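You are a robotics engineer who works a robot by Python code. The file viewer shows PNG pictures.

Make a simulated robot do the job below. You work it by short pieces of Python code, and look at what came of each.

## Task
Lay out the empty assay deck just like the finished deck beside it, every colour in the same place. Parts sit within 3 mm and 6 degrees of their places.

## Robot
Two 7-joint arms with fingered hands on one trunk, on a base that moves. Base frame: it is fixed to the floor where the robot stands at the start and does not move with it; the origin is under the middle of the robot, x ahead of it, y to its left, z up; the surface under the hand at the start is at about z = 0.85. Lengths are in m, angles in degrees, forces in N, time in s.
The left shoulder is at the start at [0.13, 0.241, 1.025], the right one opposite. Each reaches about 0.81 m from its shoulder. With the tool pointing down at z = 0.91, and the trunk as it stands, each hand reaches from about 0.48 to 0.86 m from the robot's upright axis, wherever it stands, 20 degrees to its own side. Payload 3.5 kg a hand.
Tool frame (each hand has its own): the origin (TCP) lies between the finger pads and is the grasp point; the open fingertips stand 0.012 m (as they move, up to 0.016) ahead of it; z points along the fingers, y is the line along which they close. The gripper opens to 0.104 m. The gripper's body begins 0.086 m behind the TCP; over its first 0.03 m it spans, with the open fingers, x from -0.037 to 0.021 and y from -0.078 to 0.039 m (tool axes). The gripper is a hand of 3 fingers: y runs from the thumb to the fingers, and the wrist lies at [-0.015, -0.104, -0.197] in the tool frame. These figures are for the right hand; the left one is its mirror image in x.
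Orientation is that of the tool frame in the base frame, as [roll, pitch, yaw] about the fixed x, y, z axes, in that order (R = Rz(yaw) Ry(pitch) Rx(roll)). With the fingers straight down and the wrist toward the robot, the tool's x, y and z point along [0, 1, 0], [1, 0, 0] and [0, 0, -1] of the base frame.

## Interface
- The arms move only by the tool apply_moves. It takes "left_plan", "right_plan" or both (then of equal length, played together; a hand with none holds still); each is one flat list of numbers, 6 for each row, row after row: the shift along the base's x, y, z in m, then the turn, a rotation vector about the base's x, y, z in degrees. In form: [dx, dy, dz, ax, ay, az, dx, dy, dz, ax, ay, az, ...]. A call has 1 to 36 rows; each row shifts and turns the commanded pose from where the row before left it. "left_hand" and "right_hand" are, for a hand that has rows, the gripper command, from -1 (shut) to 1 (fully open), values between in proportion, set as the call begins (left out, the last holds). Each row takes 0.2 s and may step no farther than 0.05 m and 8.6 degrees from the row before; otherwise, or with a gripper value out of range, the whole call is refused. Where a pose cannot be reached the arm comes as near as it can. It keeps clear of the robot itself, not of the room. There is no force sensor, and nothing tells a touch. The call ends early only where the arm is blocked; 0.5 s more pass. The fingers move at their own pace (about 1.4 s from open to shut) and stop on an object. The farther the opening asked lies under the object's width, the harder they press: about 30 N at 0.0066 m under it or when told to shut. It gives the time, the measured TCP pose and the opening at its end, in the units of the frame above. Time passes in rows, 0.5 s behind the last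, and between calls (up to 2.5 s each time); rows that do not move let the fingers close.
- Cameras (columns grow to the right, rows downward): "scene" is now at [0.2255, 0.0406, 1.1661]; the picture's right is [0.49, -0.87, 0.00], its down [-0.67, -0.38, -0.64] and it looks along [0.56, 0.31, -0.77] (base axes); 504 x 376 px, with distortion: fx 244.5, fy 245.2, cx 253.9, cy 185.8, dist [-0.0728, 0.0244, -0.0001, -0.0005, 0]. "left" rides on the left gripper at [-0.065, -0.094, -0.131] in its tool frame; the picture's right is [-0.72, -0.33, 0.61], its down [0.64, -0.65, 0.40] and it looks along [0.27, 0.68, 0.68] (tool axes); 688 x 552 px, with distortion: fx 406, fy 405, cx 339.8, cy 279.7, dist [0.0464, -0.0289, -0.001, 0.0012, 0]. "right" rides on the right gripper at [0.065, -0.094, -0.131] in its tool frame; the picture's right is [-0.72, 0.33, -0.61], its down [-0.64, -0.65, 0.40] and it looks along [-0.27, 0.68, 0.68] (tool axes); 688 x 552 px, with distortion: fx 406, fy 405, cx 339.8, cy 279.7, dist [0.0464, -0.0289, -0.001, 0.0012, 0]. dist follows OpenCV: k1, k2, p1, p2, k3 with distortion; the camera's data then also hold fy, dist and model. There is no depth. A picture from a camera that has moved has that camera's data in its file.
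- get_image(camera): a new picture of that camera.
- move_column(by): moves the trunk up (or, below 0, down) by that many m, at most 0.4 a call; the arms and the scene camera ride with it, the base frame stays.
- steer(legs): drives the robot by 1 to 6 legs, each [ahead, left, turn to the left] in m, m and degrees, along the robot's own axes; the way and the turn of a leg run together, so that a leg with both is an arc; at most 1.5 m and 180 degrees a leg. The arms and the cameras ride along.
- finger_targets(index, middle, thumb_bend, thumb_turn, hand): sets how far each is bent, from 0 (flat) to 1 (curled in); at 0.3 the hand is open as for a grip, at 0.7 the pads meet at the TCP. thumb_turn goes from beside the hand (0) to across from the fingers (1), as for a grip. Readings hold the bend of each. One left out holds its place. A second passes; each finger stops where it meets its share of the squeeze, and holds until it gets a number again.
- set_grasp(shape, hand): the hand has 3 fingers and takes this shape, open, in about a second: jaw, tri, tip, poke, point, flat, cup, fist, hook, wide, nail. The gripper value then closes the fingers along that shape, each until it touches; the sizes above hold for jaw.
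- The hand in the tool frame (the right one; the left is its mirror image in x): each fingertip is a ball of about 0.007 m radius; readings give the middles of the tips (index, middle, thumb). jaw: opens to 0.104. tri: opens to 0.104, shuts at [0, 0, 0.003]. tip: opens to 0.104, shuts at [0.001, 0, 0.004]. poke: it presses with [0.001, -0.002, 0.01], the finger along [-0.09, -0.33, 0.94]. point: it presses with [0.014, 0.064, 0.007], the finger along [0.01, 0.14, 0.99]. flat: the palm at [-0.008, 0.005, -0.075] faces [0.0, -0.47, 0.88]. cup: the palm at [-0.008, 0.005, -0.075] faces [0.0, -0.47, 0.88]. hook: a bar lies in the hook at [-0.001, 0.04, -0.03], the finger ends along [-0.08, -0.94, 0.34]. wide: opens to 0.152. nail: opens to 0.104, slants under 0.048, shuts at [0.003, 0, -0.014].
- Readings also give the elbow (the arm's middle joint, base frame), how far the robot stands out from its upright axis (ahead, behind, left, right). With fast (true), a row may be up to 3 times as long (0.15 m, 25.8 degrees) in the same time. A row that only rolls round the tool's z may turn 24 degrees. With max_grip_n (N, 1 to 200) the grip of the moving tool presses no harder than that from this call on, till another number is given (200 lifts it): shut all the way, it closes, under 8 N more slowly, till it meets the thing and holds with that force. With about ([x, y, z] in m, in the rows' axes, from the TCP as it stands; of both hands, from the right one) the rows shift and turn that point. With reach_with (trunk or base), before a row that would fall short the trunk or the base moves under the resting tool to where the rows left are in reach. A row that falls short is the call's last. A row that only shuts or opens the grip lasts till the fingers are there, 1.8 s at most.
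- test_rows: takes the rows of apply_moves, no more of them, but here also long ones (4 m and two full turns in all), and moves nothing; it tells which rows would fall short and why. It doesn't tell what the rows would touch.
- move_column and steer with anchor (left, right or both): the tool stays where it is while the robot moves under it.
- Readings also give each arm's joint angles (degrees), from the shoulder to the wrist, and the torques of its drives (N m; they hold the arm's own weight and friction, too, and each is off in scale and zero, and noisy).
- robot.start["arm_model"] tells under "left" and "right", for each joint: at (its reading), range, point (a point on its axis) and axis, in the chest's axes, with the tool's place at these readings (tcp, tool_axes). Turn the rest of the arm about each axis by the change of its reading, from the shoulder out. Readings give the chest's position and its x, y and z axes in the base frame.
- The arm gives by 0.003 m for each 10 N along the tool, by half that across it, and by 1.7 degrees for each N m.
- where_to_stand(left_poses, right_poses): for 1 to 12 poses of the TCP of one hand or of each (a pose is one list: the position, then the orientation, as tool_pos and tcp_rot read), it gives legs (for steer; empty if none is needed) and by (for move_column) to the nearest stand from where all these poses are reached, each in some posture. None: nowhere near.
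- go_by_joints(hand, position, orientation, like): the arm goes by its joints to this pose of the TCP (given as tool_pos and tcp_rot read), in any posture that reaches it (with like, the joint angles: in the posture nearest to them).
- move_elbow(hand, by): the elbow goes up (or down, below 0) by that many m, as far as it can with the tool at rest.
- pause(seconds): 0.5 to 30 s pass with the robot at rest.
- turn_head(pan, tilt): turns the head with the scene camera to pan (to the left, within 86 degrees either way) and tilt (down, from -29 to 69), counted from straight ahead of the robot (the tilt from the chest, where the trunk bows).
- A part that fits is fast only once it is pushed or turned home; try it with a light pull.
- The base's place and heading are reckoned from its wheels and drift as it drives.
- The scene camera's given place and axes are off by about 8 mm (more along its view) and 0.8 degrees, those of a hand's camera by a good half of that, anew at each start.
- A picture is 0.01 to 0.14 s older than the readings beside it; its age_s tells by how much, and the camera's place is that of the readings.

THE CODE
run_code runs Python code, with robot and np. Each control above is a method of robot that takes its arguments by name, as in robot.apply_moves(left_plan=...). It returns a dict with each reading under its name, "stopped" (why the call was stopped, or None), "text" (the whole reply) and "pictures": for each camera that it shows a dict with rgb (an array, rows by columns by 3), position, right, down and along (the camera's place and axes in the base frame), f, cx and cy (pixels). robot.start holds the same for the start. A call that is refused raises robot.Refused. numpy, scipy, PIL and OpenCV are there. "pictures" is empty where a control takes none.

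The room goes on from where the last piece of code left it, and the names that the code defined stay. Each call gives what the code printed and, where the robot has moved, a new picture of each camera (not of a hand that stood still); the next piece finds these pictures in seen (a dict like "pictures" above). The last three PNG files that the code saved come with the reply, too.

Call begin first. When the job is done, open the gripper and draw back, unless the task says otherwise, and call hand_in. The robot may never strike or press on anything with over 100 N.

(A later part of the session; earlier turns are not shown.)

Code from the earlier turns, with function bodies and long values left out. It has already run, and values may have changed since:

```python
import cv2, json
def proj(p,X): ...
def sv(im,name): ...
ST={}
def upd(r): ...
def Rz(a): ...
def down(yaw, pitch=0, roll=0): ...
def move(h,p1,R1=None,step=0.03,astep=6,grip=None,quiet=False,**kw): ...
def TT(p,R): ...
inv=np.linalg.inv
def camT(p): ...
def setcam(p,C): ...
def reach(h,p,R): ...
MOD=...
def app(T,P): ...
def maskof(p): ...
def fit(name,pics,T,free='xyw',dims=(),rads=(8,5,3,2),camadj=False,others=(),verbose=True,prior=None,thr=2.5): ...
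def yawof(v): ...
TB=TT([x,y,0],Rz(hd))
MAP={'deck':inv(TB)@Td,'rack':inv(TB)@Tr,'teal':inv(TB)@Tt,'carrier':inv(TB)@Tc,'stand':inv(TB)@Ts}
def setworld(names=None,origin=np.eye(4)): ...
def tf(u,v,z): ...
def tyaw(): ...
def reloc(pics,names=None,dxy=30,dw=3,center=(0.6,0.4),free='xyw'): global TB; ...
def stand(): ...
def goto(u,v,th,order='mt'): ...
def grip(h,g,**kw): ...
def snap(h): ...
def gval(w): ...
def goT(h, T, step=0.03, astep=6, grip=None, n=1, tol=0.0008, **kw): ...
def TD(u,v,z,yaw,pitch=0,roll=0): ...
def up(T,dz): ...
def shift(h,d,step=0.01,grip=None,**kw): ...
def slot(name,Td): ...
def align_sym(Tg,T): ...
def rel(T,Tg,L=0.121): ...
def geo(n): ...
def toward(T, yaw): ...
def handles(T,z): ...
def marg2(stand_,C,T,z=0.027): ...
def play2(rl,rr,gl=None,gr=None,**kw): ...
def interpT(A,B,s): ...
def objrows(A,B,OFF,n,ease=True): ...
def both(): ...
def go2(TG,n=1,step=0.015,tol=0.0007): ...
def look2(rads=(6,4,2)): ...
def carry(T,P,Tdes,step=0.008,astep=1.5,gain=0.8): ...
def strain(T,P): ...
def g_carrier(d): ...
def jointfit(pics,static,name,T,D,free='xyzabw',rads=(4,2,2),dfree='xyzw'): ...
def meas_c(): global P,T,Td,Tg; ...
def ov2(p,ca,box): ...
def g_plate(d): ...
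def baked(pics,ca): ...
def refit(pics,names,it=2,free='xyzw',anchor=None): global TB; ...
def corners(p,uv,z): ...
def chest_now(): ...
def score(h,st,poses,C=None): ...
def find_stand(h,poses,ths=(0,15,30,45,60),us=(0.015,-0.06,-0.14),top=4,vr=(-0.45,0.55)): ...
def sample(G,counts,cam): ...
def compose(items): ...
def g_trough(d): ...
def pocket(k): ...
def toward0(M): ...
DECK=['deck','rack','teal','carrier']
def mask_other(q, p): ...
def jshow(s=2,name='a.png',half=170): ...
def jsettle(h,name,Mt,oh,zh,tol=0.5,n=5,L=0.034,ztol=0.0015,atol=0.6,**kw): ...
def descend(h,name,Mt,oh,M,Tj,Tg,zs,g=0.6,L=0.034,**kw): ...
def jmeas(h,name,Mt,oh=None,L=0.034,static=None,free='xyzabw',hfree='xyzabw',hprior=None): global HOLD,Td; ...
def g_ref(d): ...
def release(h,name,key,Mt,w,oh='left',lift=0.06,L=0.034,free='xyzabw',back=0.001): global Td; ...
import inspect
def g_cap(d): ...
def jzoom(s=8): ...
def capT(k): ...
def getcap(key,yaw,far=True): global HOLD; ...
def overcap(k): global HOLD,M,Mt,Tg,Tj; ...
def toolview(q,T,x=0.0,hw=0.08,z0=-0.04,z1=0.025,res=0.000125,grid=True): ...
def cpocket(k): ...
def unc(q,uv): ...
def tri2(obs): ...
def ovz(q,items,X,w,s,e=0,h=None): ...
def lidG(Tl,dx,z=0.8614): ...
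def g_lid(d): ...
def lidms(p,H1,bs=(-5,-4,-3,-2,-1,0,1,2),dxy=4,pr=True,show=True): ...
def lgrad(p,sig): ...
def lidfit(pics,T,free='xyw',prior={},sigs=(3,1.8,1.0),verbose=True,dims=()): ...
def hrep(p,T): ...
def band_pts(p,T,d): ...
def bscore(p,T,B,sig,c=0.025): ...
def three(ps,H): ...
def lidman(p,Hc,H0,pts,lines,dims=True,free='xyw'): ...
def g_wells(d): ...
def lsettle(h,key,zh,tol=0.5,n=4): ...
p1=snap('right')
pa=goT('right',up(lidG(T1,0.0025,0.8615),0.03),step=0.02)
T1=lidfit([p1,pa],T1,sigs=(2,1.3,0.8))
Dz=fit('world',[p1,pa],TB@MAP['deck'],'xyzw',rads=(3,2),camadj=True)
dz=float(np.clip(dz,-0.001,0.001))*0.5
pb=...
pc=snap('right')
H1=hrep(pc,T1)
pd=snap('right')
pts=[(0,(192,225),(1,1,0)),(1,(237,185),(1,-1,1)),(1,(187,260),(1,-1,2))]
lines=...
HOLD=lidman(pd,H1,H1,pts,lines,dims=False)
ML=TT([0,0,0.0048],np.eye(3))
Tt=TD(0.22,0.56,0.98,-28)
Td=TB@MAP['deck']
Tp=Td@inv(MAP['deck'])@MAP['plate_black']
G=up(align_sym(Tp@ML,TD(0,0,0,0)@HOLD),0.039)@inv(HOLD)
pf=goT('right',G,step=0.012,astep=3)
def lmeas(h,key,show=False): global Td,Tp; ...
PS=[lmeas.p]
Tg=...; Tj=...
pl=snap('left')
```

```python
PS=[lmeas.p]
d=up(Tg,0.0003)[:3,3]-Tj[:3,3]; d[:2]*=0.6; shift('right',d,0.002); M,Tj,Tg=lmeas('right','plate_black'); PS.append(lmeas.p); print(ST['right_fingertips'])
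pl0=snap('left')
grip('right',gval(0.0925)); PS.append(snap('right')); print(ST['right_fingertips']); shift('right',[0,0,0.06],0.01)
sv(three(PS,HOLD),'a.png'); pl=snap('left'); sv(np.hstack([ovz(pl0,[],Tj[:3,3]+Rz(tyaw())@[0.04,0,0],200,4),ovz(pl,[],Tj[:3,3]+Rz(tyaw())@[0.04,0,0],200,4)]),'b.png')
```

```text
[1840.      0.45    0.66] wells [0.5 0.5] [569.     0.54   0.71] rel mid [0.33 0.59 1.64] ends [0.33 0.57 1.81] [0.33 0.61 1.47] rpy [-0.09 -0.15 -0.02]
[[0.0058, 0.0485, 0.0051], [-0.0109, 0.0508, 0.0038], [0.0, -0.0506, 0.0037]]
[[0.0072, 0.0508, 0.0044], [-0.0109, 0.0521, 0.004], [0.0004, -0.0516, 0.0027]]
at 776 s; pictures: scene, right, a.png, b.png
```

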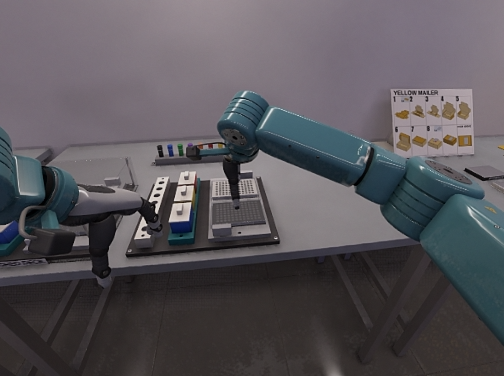

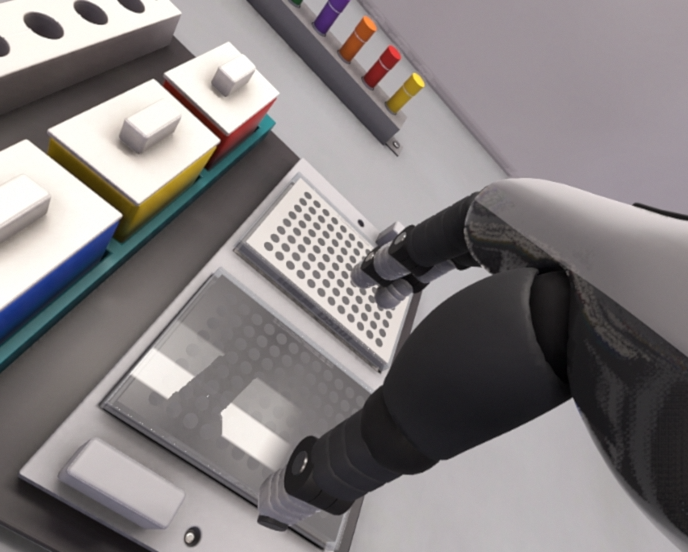

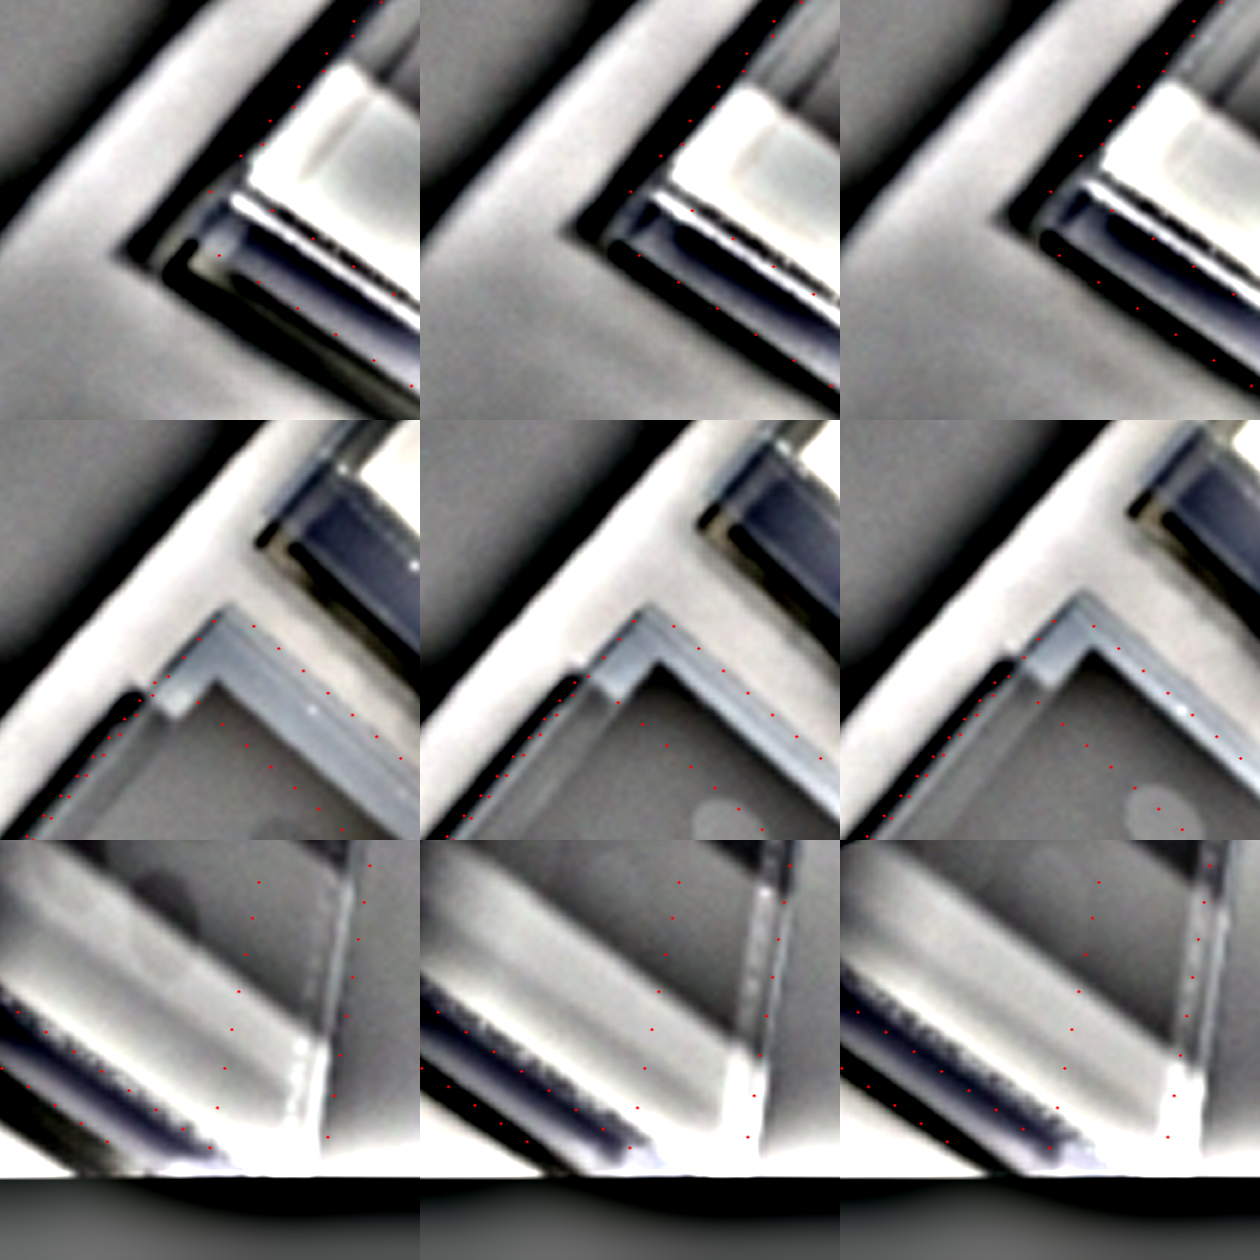

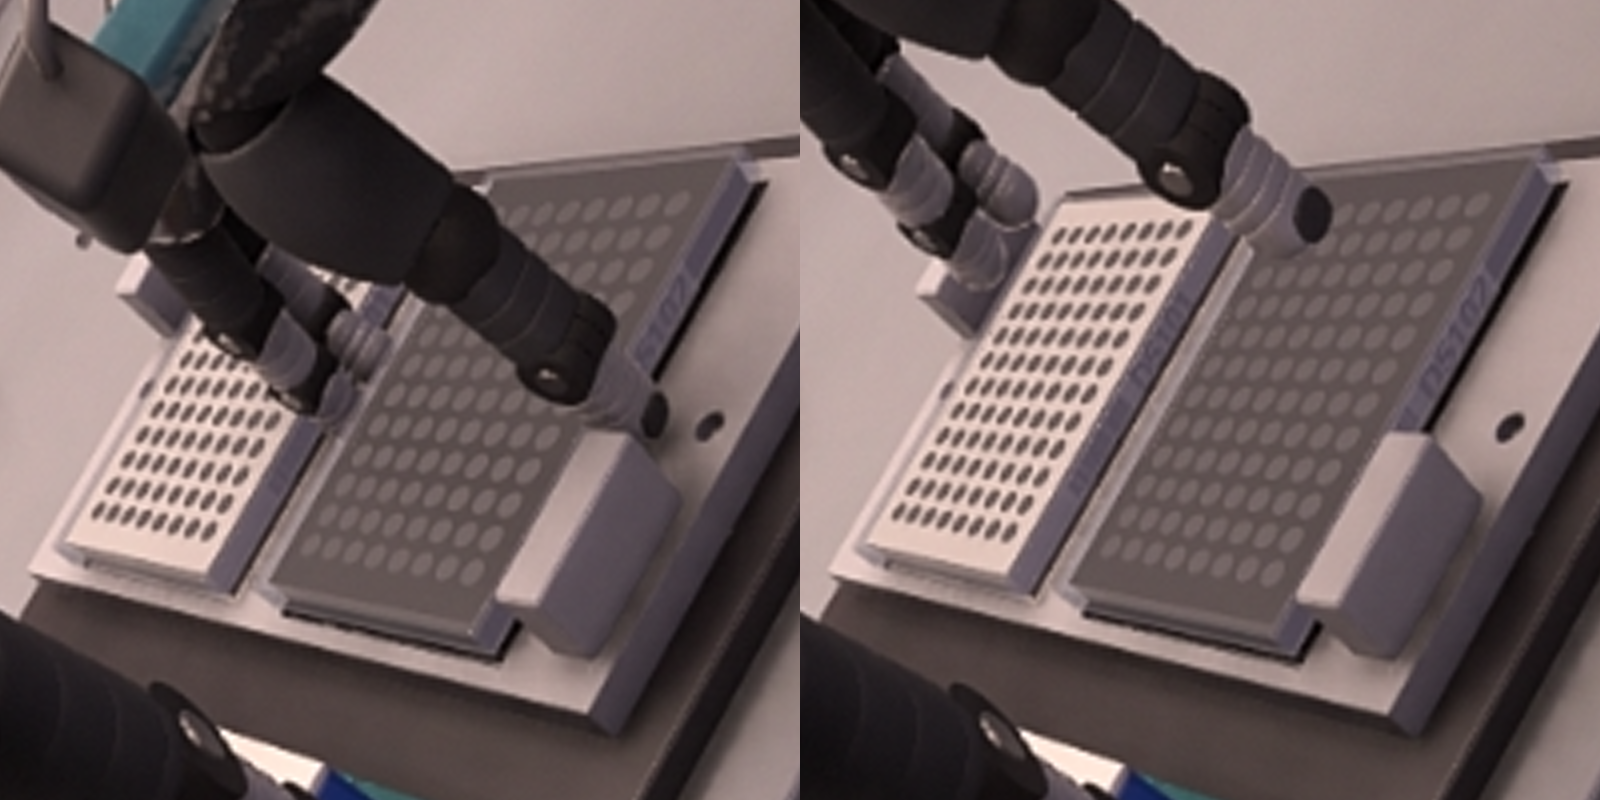

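```python
shift('right',[0,0,0.06],0.02)
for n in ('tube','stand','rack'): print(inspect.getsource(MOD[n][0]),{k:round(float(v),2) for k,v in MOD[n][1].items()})
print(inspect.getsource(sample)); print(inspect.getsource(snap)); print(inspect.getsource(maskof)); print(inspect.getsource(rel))
for k in MAP: print(k,MAP[k][:3,3].round(4),round(yawof(MAP[k][:3,0]),1))
P=[(0.7815,0.423,0.915,0),(0.7815,0.638,0.915,0),(0.7815,0.423,0.99,0),(0.7815,0.638,0.99,0),(0.377,0.597,0.92,80),(0.575,0.597,0.92,80),(0.377,0.597,0.99,80),(0.575,0.597,0.99,80)]
o=find_stand('right',P,ths=(15,25,35,45),us=(0.015,-0.04,-0.1),top=10,vr=(-0.35,0.3))
```

```text
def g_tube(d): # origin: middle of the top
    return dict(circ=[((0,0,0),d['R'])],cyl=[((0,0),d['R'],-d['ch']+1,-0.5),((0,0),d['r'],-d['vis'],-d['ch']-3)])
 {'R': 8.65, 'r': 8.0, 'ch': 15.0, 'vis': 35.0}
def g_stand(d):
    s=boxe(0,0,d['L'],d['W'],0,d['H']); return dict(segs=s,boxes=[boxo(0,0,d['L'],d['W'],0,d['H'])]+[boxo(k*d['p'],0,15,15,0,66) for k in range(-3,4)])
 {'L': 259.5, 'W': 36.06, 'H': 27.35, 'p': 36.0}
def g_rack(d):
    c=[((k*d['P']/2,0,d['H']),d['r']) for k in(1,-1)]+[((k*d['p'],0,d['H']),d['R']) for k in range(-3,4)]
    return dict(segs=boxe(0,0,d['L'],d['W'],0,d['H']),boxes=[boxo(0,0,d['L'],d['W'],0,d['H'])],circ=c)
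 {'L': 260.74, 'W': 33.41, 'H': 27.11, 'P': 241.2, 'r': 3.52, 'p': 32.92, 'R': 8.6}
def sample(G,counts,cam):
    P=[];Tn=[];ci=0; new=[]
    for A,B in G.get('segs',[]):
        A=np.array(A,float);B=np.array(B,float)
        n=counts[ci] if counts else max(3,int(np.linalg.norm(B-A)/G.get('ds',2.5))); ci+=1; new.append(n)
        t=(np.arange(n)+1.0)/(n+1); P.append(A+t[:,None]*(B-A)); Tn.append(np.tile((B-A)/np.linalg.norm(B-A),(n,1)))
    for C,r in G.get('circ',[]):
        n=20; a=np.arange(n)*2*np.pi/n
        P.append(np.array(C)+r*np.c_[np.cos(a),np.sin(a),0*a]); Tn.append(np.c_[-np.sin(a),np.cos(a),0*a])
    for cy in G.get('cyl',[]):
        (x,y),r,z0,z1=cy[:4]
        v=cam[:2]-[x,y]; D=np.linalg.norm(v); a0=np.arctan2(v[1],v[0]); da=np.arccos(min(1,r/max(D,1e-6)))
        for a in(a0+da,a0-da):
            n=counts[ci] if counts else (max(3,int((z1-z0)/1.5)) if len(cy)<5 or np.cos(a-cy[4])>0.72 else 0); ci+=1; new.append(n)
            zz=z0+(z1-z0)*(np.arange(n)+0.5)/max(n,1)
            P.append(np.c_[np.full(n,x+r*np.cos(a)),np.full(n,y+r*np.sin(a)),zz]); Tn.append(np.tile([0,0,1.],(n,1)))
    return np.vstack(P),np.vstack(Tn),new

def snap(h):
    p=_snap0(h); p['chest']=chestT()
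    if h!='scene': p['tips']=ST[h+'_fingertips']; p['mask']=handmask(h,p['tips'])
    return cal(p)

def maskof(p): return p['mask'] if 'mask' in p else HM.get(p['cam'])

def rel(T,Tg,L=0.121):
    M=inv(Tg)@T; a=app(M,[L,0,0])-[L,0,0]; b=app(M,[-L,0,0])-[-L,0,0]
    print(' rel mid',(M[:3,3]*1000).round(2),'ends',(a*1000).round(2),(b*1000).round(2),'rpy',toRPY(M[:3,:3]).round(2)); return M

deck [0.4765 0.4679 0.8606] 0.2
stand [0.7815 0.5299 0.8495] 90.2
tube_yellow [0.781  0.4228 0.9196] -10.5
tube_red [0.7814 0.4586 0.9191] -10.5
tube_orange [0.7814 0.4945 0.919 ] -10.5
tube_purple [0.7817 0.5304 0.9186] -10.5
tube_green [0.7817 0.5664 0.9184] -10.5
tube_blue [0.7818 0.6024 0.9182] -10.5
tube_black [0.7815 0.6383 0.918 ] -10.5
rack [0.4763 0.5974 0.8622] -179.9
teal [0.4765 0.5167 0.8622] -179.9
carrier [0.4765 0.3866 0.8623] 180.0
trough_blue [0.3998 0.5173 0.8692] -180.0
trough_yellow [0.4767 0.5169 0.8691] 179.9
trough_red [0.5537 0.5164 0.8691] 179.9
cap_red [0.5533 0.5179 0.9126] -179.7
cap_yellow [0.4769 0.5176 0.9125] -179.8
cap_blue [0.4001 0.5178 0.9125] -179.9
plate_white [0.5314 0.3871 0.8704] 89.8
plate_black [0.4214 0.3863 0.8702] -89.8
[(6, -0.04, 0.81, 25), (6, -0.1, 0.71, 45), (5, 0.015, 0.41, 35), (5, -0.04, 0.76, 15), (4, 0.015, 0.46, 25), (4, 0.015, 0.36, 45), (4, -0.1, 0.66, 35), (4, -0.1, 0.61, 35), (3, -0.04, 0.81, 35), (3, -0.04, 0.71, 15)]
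at 777 s; pictures: scene, right
```

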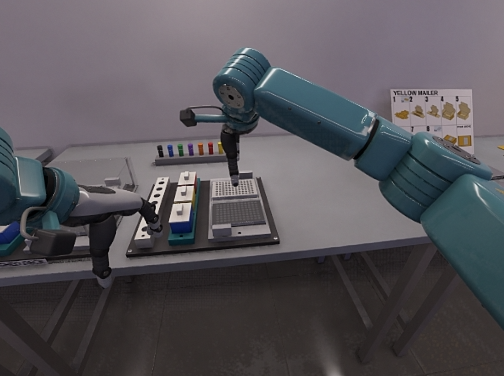

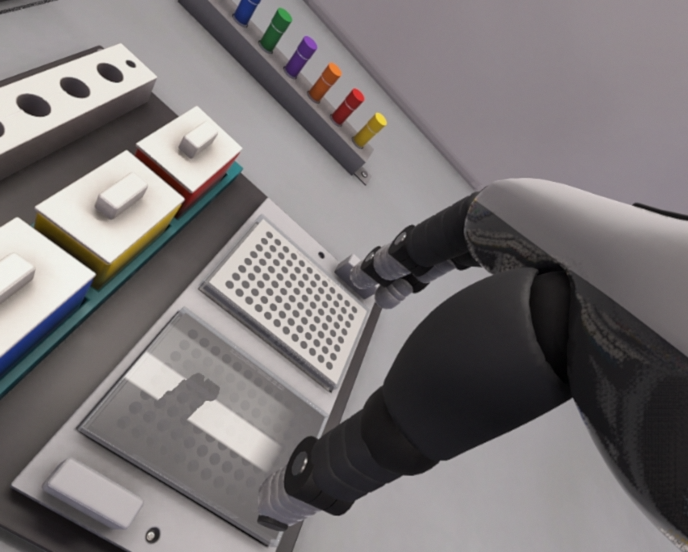

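```python
ORDER=['orange','blue','purple','yellow','black','red','green']
HU={c:0.4763+(3-i)*0.03292 for i,c in enumerate(ORDER)}; print(HU)
C=chest_now(); print(C[:3,3]); tab=[]
for th in (15,25,35,45,55):
    for u in (0.015,-0.04,-0.09):
        for v in np.arange(0.25,0.81,0.07):
            st=(u,round(v,2),th); row=[]
            for c in ORDER:
                sv_=MAP['tube_'+c][1,3]
                a=score('right',st,[(0.7815,sv_,0.915,8),(0.7815,sv_,0.985,8)],C)
                b=score('right',st,[(HU[c],0.597,0.925,82),(HU[c],0.597,0.985,82)],C) if a>0 else -1
                row.append(round(min(a,b)))
            tab.append((st,row))
for key in (lambda r:min(r),lambda r:min(r[:4]),lambda r:min(r[4:]),lambda r:min(r[:5]),lambda r:min(r[5:])):
    tab.sort(key=lambda t:-key(t[1])); print(tab[:4]); print()
```

```text
{'orange': 0.57506, 'blue': 0.54214, 'purple': 0.50922, 'yellow': 0.4763, 'black': 0.44338, 'red': 0.41046, 'green': 0.37754}
[0.08720435 0.00028398 1.0899    ]
[((0.015, np.float64(0.32), 45), [27, 32, 28, 25, 13, 16, 13]), ((0.015, np.float64(0.39), 35), [29, 33, 29, 23, 17, 13, 9]), ((0.015, np.float64(0.46), 25), [32, 31, 29, 23, 15, 11, 7]), ((-0.04, np.float64(0.39), 45), [32, 30, 30, 23, 12, 11, 6])]

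[((0.015, np.float64(0.32), 45), [27, 32, 28, 25, 13, 16, 13]), ((-0.04, np.float64(0.32), 55), [30, 28, 31, 25, 4, 14, 9]), ((-0.09, np.float64(0.6), 35), [33, 25, 32, 25, 17, 10, 3]), ((0.015, np.float64(0.25), 55), [25, 28, 27, 24, -1, 20, 17])]

[((0.015, np.float64(0.32), 45), [27, 32, 28, 25, 13, 16, 13]), ((0.015, np.float64(0.39), 35), [29, 33, 29, 23, 17, 13, 9]), ((0.015, np.float64(0.46), 25), [32, 31, 29, 23, 15, 11, 7]), ((-0.04, np.float64(0.39), 45), [32, 30, 30, 23, 12, 11, 6])]

[((-0.09, np.float64(0.67), 35), [30, 32, 32, 19, 18, 10, 3]), ((0.015, np.float64(0.39), 35), [29, 33, 29, 23, 17, 13, 9]), ((-0.09, np.float64(0.6), 35), [33, 25, 32, 25, 17, 10, 3]), ((0.015, np.float64(0.46), 25), [32, 31, 29, 23, 15, 11, 7])]

[((0.015, np.float64(0.32), 35), [31, -1, 33, 29, -1, 27, 18]), ((0.015, np.float64(0.25), 55), [25, 28, 27, 24, -1, 20, 17]), ((0.015, np.float64(0.39), 25), [34, -1, 32, 32, -1, 24, 16]), ((0.015, np.float64(0.25), 45), [29, -1, 32, 27, -1, 28, 15])]
at 777 s; pictures: none, as the robot has not moved
```

```python
shift('left',[0,0,0.08],0.02)
Tt=TD(0.40,0.20,1.03,10); move('right',Tt[:3,3],Tt[:3,:3],grip=gval(0.032))
goto(0.005,0.315,45)
upd(robot.turn_head(pan=-22,tilt=36))
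Tt=TD(0.25,0.69,1.02,-12); print(reach('left',Tt[:3,3],Tt[:3,:3])); move('left',Tt[:3,3],Tt[:3,:3])
reloc([snap('left'),snap('right')],names=DECK+['stand'],dxy=24,dw=2.25); print(stand())
Tt=TD(0.7815,0.497,0.975,5); print(reach('right',Tt[:3,3],Tt[:3,:3])); move('right',Tt[:3,3],Tt[:3,:3])
p1=snap('right'); sv(ovz(p1,[(k,TB@MAP[k]) for k in MAP if k.startswith('tube')]+[('stand',TB@MAP['stand'])],tf(0.7815,0.52,0.9),400,3),'a.png')
```

```text
right err [ 1.6  0.  -0.3] [-0.24  0.34 -0.09] q [104.2, 51.1, -62.7, 88.0, 68.0, -87.2, 32.5] w 0.0313
stand [ 0.015  0.319 45.314] out [0.693, 0.24, 0.456, 0.532]
(np.float64(0.0), 18, array([120.,  49., -80., 126.,  98., -67.,  24.]))
left err [-1.2  1.6 -1.1] [ 0.29 -0.61 -0.19] q [118.8, 49.6, -78.8, 126.2, 96.8, -67.5, 23.7] w 0.0903
reloc shift [ 7.6 -3.1  0. ] -0.64 q [3547.      0.44    0.78]
[ 0.00905014  0.31669824 45.94953139]
(np.float64(0.0), 28, array([107.,  50., -78.,  73.,  55., -87.,  60.]))
right err [ 0.2 -0.4 -0.6] [ 0.07  0.12 -0.25] q [100.5, 48.6, -66.6, 72.8, 48.9, -90.6, 57.6] w 0.0316
at 788 s; pictures: scene, right, left, a.png
```

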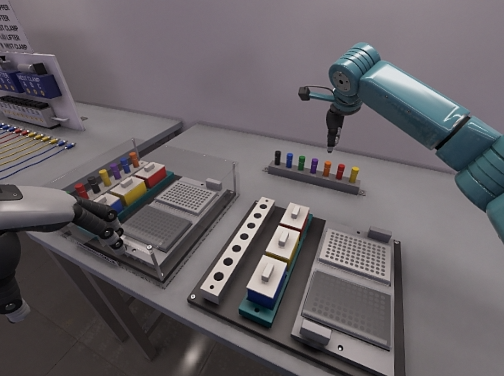

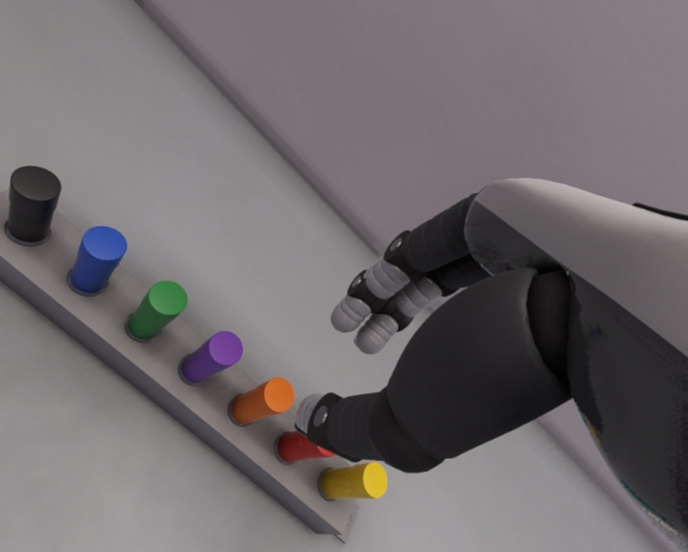

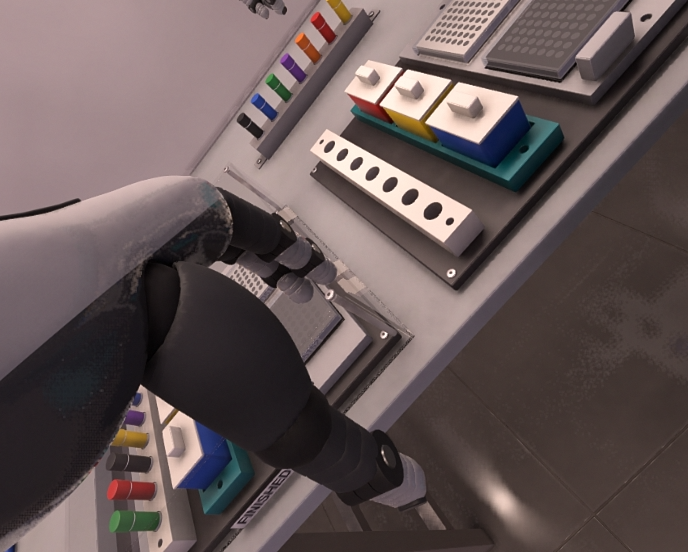

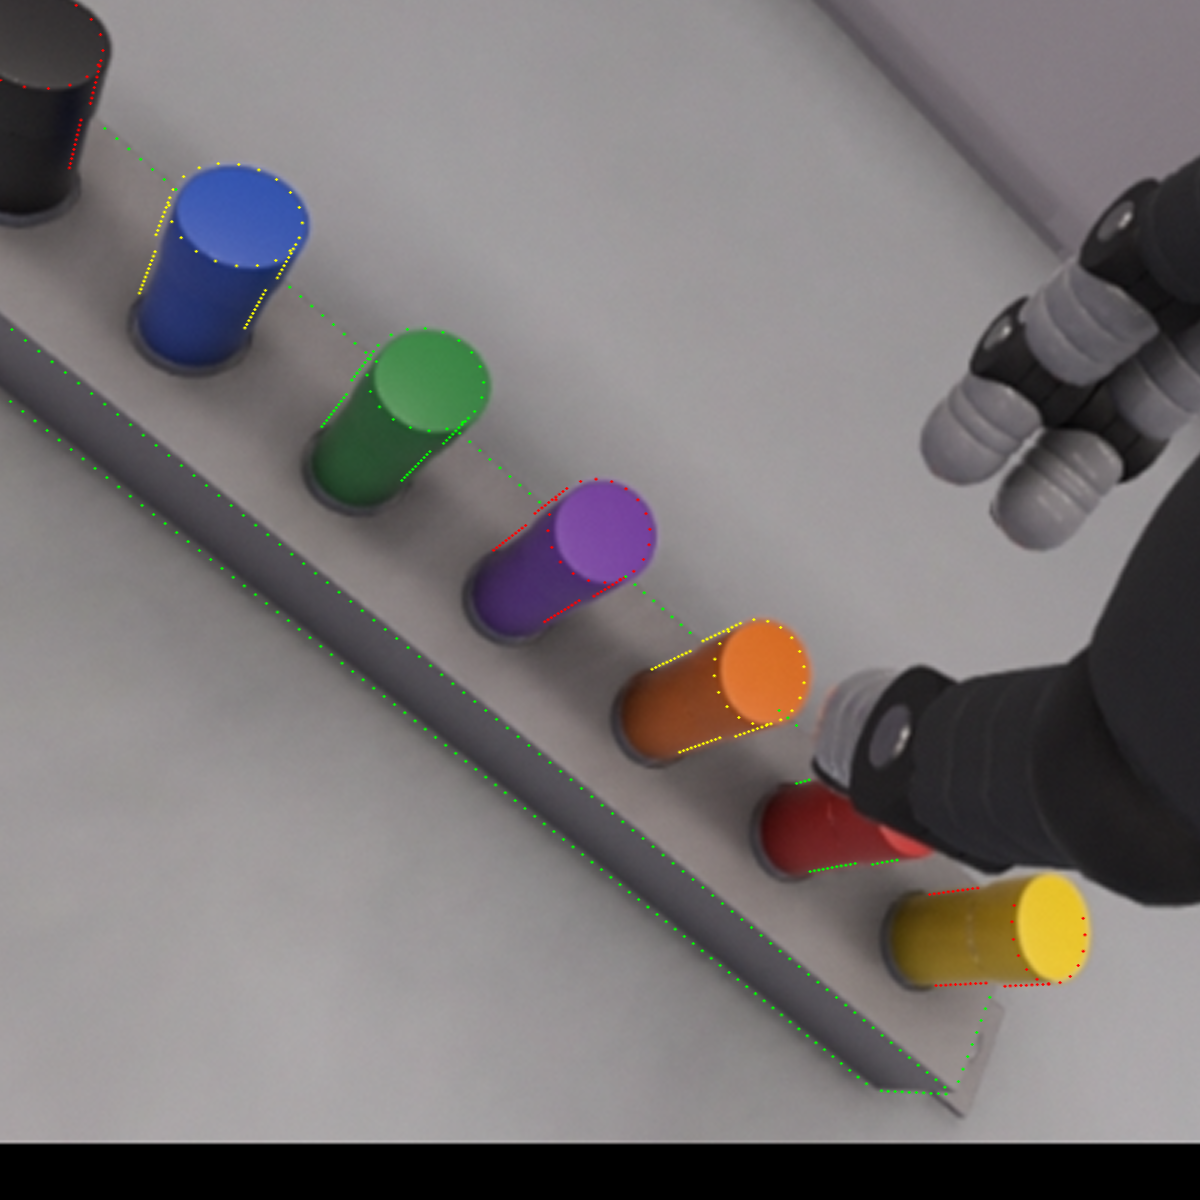

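```python
def tubeG(T,yaw,z=-0.0045,dx=0.002,dy=0.0):
    R=down(tyaw()+yaw); return TT(T[:3,3]+[0,0,z]+R[:,0]*dx+R[:,1]*dy,R)
def tubefit(pics,T,free='xy',**kw): return fit('tube',pics,T,free,rads=(4,2,2),**kw)
T=TB@MAP['tube_orange']; T=tubefit([p1],T)
pa=goT('right',up(tubeG(T,5),0.025),step=0.015); T=tubefit([p1,pa],T,'xyz',camadj=True)
G=tubeG(T,5,dy=0.0005)
pb=goT('right',G,step=0.006,n=2)
T2=tubefit([pb],T); H0=hrep(pb,T2); print(ST['right_fingertips'])
sv(ovz(pb,[('tube',T2)],pb['T'][:3,3],240,4),'a.png')
```

```text
tube n 59 med|r| 0.19 in<0.7 0.98 pos(r) [ 0.6645 -0.4327  0.919 ] rpy(r) [  0.     0.   -56.45] sd [0.26 0.16]
right at [0.781  0.497  0.9394] err [-1.1  1.4 -0.1] [ 0.06  0.06 -0.01] q [ 97  50 -69  74  49 -86  61] w 0.0316
tube n 97 med|r| 0.13 in<0.7 0.94 pos(r) [ 0.6651 -0.4327  0.9182] rpy(r) [  0.     0.   -56.45] sd [1.36 0.6  2.  ]
right at [0.7827 0.4956 0.9139] err [-0.  -0.2  0.2] [ 0.02  0.04 -0.04] q [ 95  51 -69  76  48 -85  62] w 0.0316
tube n 31 med|r| 0.09 in<0.7 0.97 pos(r) [ 0.6651 -0.4341  0.9182] rpy(r) [  0.     0.   -56.45] sd [0.3  0.15]
   in tool [-2.8  0.5 -4.3] [ -0.02   0.04 105.46]
[[0.0062, 0.0231, 0.0041], [-0.0103, 0.0235, 0.0037], [0.0005, -0.024, 0.0021]]
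at 791 s; pictures: scene, right, a.png
```

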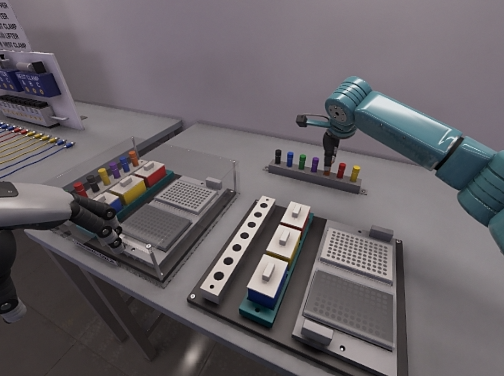

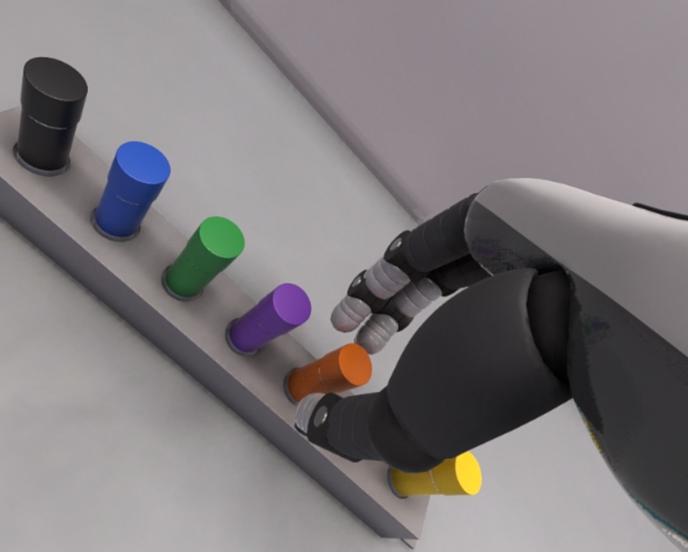

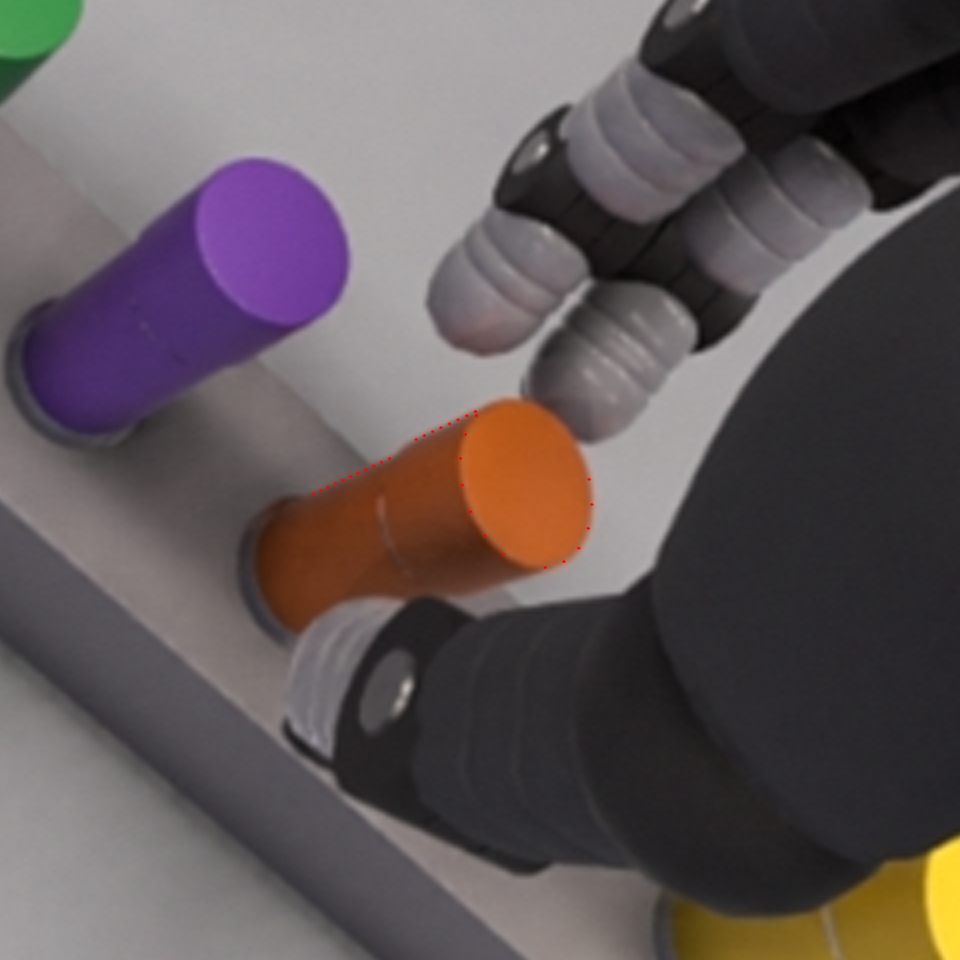

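```python
grip('right',-1,max_grip_n=7); upd(robot.pause(seconds=0.5)); print(ST['right_grip_width'],ST['right_fingertips'])
pc=snap('right'); MAP.pop('tube_orange')
shift('right',[0,0,0.03],0.004); pd=snap('right'); print(ST['right_grip_width'],ST['right_fingertips'])
shift('right',[0,0,0.04],0.01); pe=snap('right'); pl=snap('left')
sv(np.hstack([ovz(q,[('tube',q['T']@H0)],app(q['T'],[0,0,0.02]),170,3.5) for q in (pc,pd,pe)]),'a.png')
```

```text
0.0105 [[0.0058, 0.0112, 0.0035], [-0.0105, 0.0125, 0.0034], [0.0011, -0.0146, 0.003]]
0.0105 [[0.0058, 0.0112, 0.0035], [-0.0105, 0.0125, 0.0034], [0.0011, -0.0146, 0.003]]
at 796 s; pictures: scene, right, a.png
```

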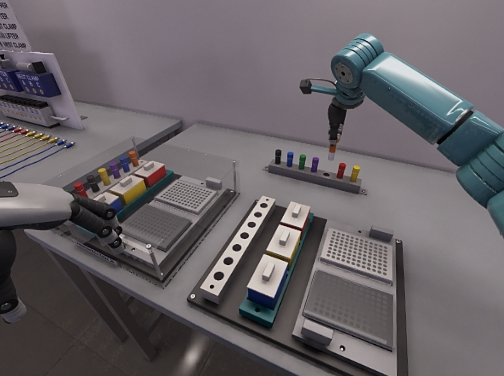

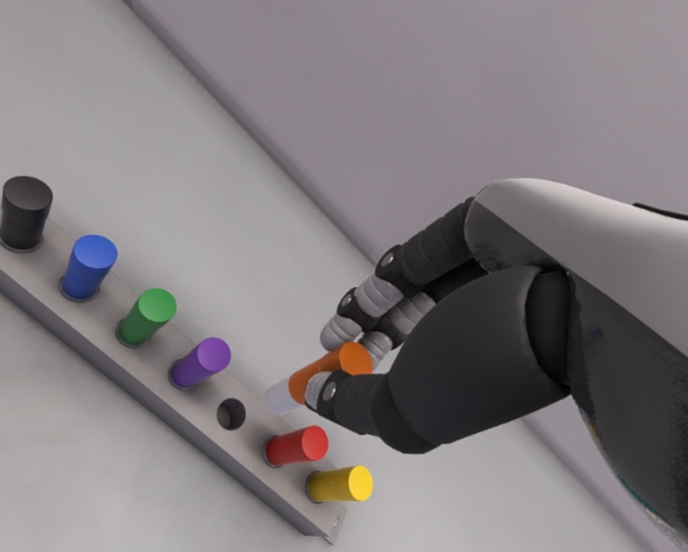

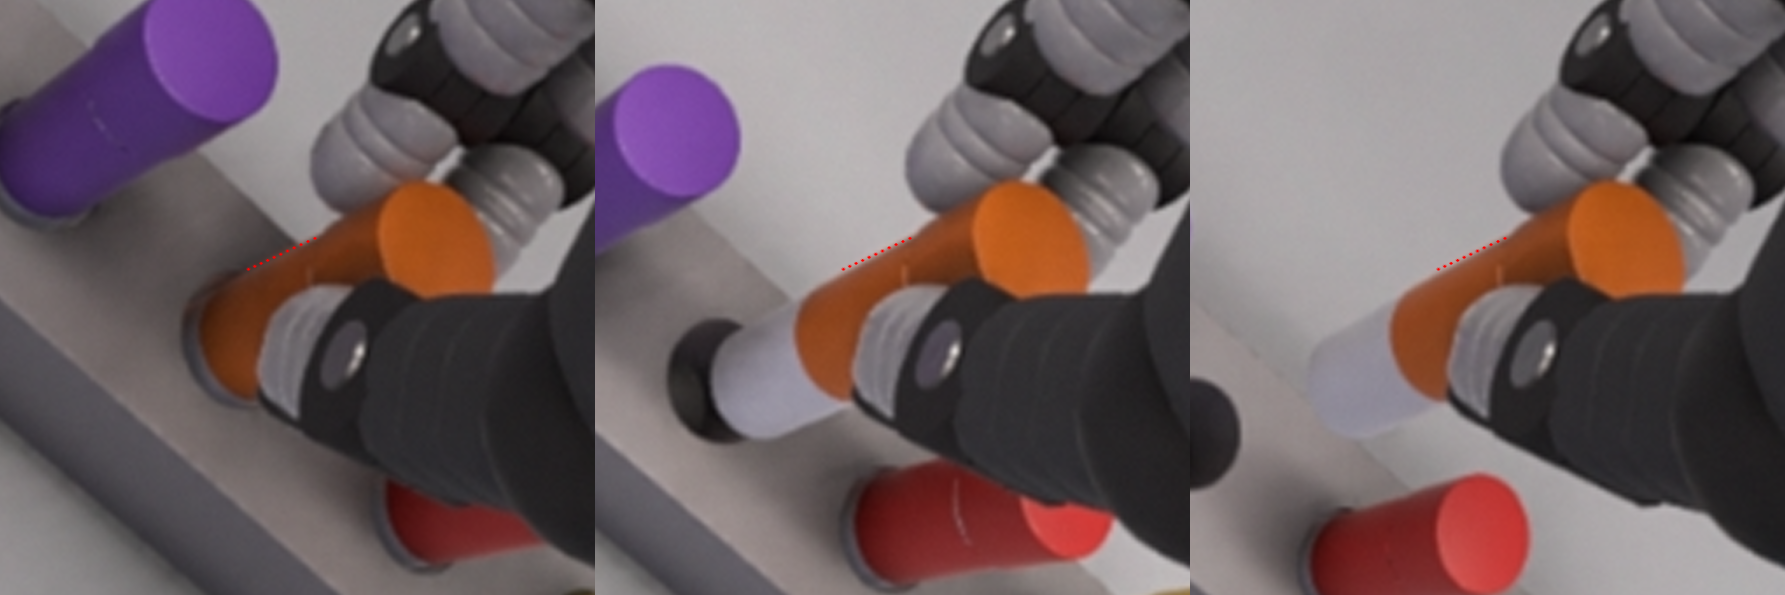

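```python
HOLD=H0.copy(); HOLD[1,3]-=0.0008
def holeT(c):
    d=MOD['rack'][1]; i=ORDER.index(c); R=MAP['rack']; X=app(R,[-(3-i)*d['p']/1000,0,d['H']/1000]); return TT(X,np.eye(3))
print([holeT(c)[:3,3].round(4) for c in ORDER])
Hh=TB@holeT('orange')
Tt=TT(Hh[:3,3]+[0,0,0.098],down(tyaw()+85)); print(reach('right',Tt[:3,3],Tt[:3,:3]))
move('right',Tt[:3,3],Tt[:3,:3],step=0.02,astep=5)
pr=goT('right',up(Tt,-0.02),step=0.01); pl=snap('left')
X=app(pr['T'],[0,0,0.035])
sv(np.hstack([ovz(pr,[('rack',TB@MAP['rack'])],X,170,5),ovz(pl,[('rack',TB@MAP['rack'])],X,106.25,8)]),'a.png')
```

```text
[array([0.5751, 0.5976, 0.8893]), array([0.5422, 0.5975, 0.8893]), array([0.5093, 0.5975, 0.8893]), array([0.4763, 0.5974, 0.8893]), array([0.4434, 0.5974, 0.8893]), array([0.4105, 0.5973, 0.8893]), array([0.3776, 0.5973, 0.8893])]
(np.float64(0.0), 40, array([101.,  49., -66.,  95.,  86., -75.,   6.]))
right err [-1.3 -1.5  1.1] [0.   0.   0.35] q [97.3, 48.4, -60.0, 95.3, 84.0, -78.3, 5.3] w 0.0105
right at [0.5757 0.5977 0.9659] err [ 0.6  0.2 -1.4] [-0.09  0.19 -0.22] q [ 95  49 -61  96  82 -76   6] w 0.0105
at 800 s; pictures: scene, right, a.png
```

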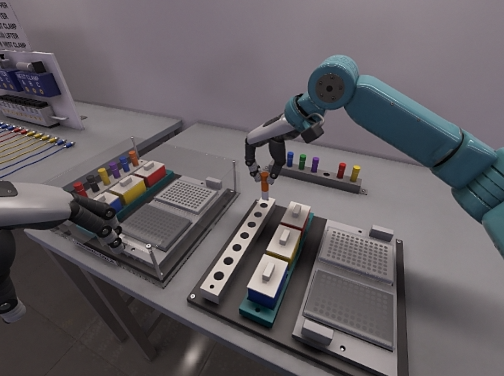

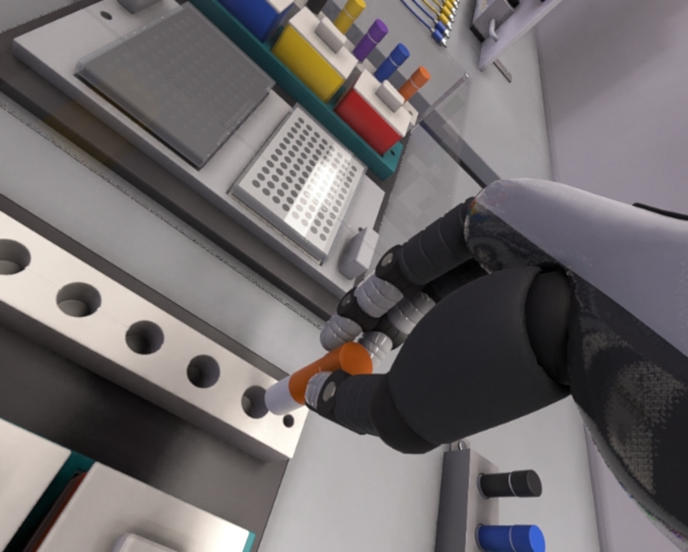

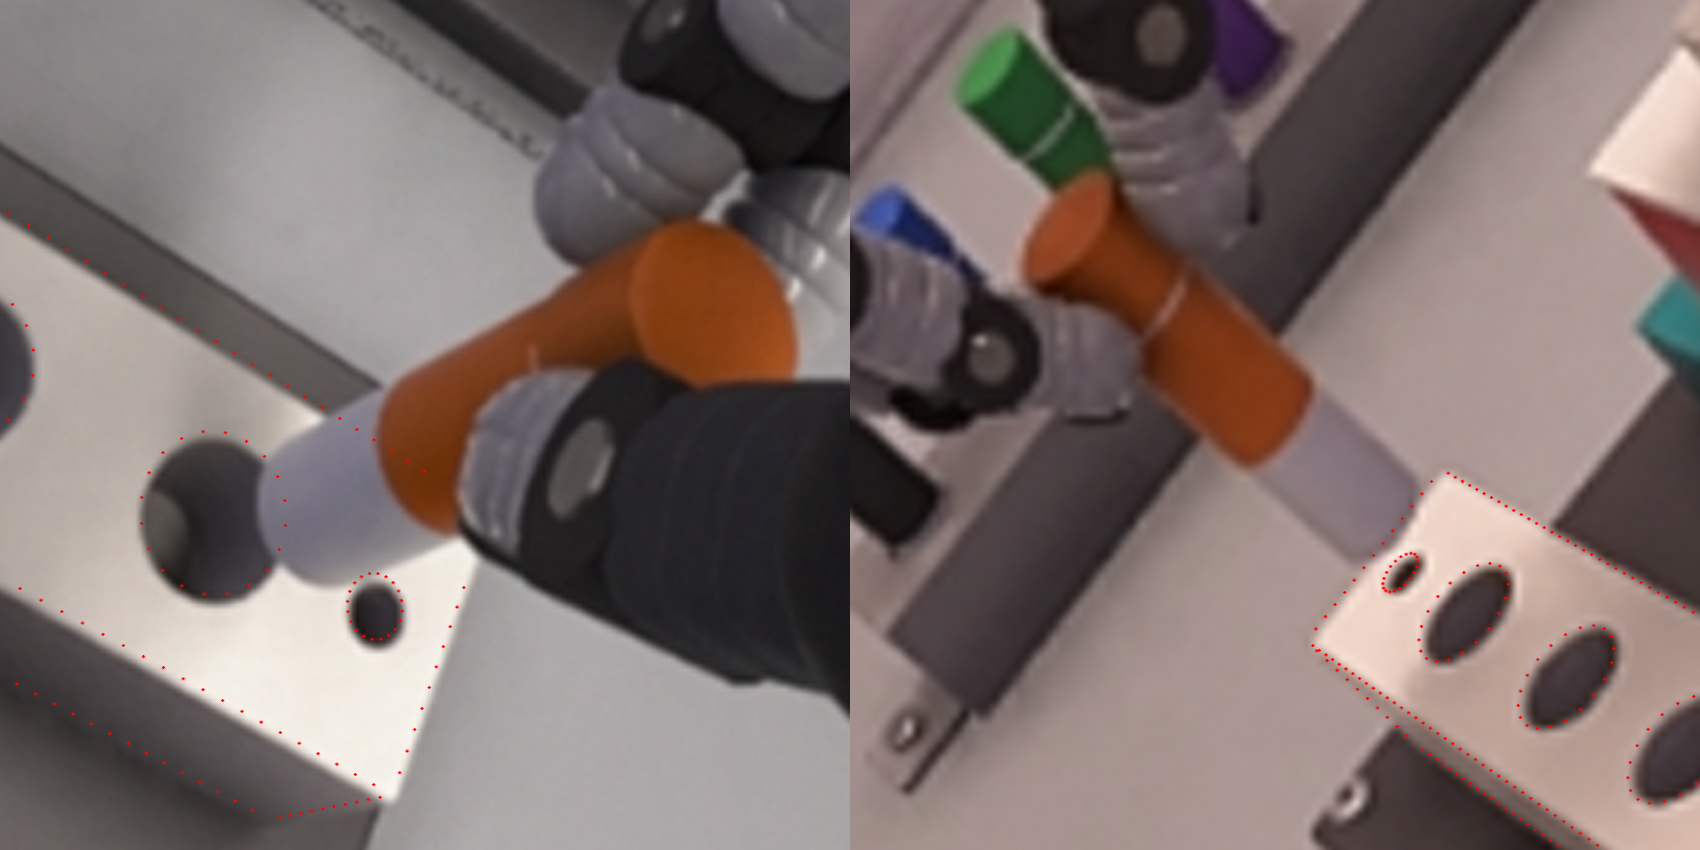

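```python
_sample0=globals().get('_sample0',sample)
def sample(G,counts,cam):
    if 'arc' not in G: return _sample0(G,counts,cam)
    P,Tn,new=_sample0(G,counts,cam); Ps=[P];Ts=[Tn]
    for z,r in G['arc']:
        a0=np.arctan2(cam[1],cam[0]); a=a0+np.linspace(-1.3,1.3,18)
        Ps.append(np.c_[r*np.cos(a),r*np.sin(a),np.full(18,z)]); Ts.append(np.c_[-np.sin(a),np.cos(a),0*a])
    return np.vstack(Ps),np.vstack(Ts),new
def g_vial(d):
    return dict(circ=[((0,0,0),d['R'])],cyl=[((0,0),d['rs'],-d['zs']+1,-19),((0,0),d['r'],-d['Lt']+1,-d['zs']-1.5)],arc=[(-d['zs'],d['rs']),(-d['Lt'],d['r'])])
MOD['vial']=(g_vial,dict(R=8.65,rs=8.0,r=7.85,zs=41.0,Lt=65.0))
def pcopy(p,**kw):
    o={k:v for k,v in p.items() if not isinstance(k,tuple)}; o.update(kw); return o
def tubemask(p,T,pad=5,L=0.067):
    m=p['mask'].copy(); a=np.linspace(0,6.283,16); X=np.vstack([np.c_[0.009*np.cos(a),0.009*np.sin(a),np.full(16,z)] for z in(0,-L)])
    k=np.zeros_like(m); cv2.fillPoly(k,[cv2.convexHull(proj(p,app(T,X)).astype(np.int32))],1)
    return np.maximum(m,cv2.dilate(k,np.ones((2*pad+1,2*pad+1),np.uint8)))
def recam(p,mask,names,center):
    O=TT(center,np.eye(3)); setworld(names,O); T0=TB@O; q=pcopy(p,mask=mask)
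    T=fit('world',[q],recam.D.get(p['cam'],np.eye(4))@T0,'xyzabw',rads=(4,2,1.5),verbose=False,prior=dict(a=0.25,b=0.25,w=0.5,z=2)); recam.q=fit.q; recam.D[p['cam']]=T@inv(T0)
    D=T0@inv(T); o=pcopy(p); setcam(o,D@camT(p)); o['T']=D@p['T']; o['D']=D; return o
recam.D={}
def thumbmask(p):
    m=np.zeros_like(p['mask']); t=np.array(p['tips'][2]); d=np.ravel(proj(p,app(p['T'],t))-proj(p,app(p['T'],[0.0011,-0.0146,0.003])))
    poly=np.array([(304,400),(305,382),(312,372),(322,369),(342,368),(356,372),(385,371),(395,340),(440,340),(440,470),(340,435),(314,418)])+d
    cv2.fillPoly(m,[poly.astype(np.int32)],1); return cv2.dilate(m,np.ones((7,7),np.uint8))
NEAR=lambda:[n for n in DECK if n.split('_')[0] in('rack','teal','trough','cap','deck','tube')]
def tmeas(c,dims=(),free='xyzab',quiet=False,rads=(3,2,1.5)):
    global HOLD
    pr=snap('right'); pl=snap('left'); Ht=holeT(c); T=pr['T']@HOLD
    r=recam(pr,tubemask(pr,T),NEAR(),Ht[:3,3]); q1=recam.q
    pl2=mask_other(pl,pr); l=recam(pl,tubemask(pl2,T,3),NEAR(),Ht[:3,3]); q2=recam.q
    r['mask']=thumbmask(pr); l['mask']=pl['mask']
    oth=[(geo('rack'),TB@MAP['rack'])]
    T=fit('vial',[r,l],r['T']@HOLD,free,dims=dims,rads=rads,verbose=False,others=oth,prior=dict(z=2,a=3,b=3)); HOLD=inv(r['T'])@T
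    M=inv(TB@Ht)@T; Lt=(fit.d['Lt'])/1000; B=app(M,[0,0,-Lt]); tilt=np.degrees(M[:2,2])
    if not quiet: print('bottom',(B*1000).round(2),'lean',tilt.round(2),'| top in tool',(HOLD[:3,3]*1000).round(1),'ax',np.degrees(-HOLD[:2,2]).round(1),'q',np.round(fit.q,2),np.round([q1[2],q2[2]],2))
    tmeas.pics=(r,l); tmeas.T=T; return B,tilt,T
def tshow(c,fn='a.png'):
    r,l=tmeas.pics; X=app(tmeas.T,[0,0,-0.04]); it=[('vial',tmeas.T),('rack',TB@MAP['rack'])]
    sv(np.hstack([ovz(r,it,X,150,5),ovz(l,it,X,93.75,8)]),fn)
B,tilt,T=tmeas('orange',rads=(5,3,2)); B,tilt,T=tmeas('orange',dims=('R','rs','r','zs','Lt')); print(fit.d); MOD['vial'][1].update(fit.d); tshow('orange')
```

```text
bottom [ 3.45 -0.82 19.06] lean [-1.93  0.79] | top in tool [-1.4 -0.2 -6.8] ax [-2.1 -0.8] q [197.     0.22   0.85] [0.9  0.93]
bottom [ 3.14 -1.16 19.7 ] lean [-1.31  1.47] | top in tool [-1.9  0.4 -5.7] ax [-1.5 -1.6] q [190.     0.11   0.95] [0.93 0.93]
{'R': np.float64(8.60861968170899), 'rs': np.float64(7.996707350731661), 'r': np.float64(7.861672696926933), 'zs': np.float64(39.830789297138786), 'Lt': np.float64(63.26079137064435)}
at 800 s; pictures: a.png
```

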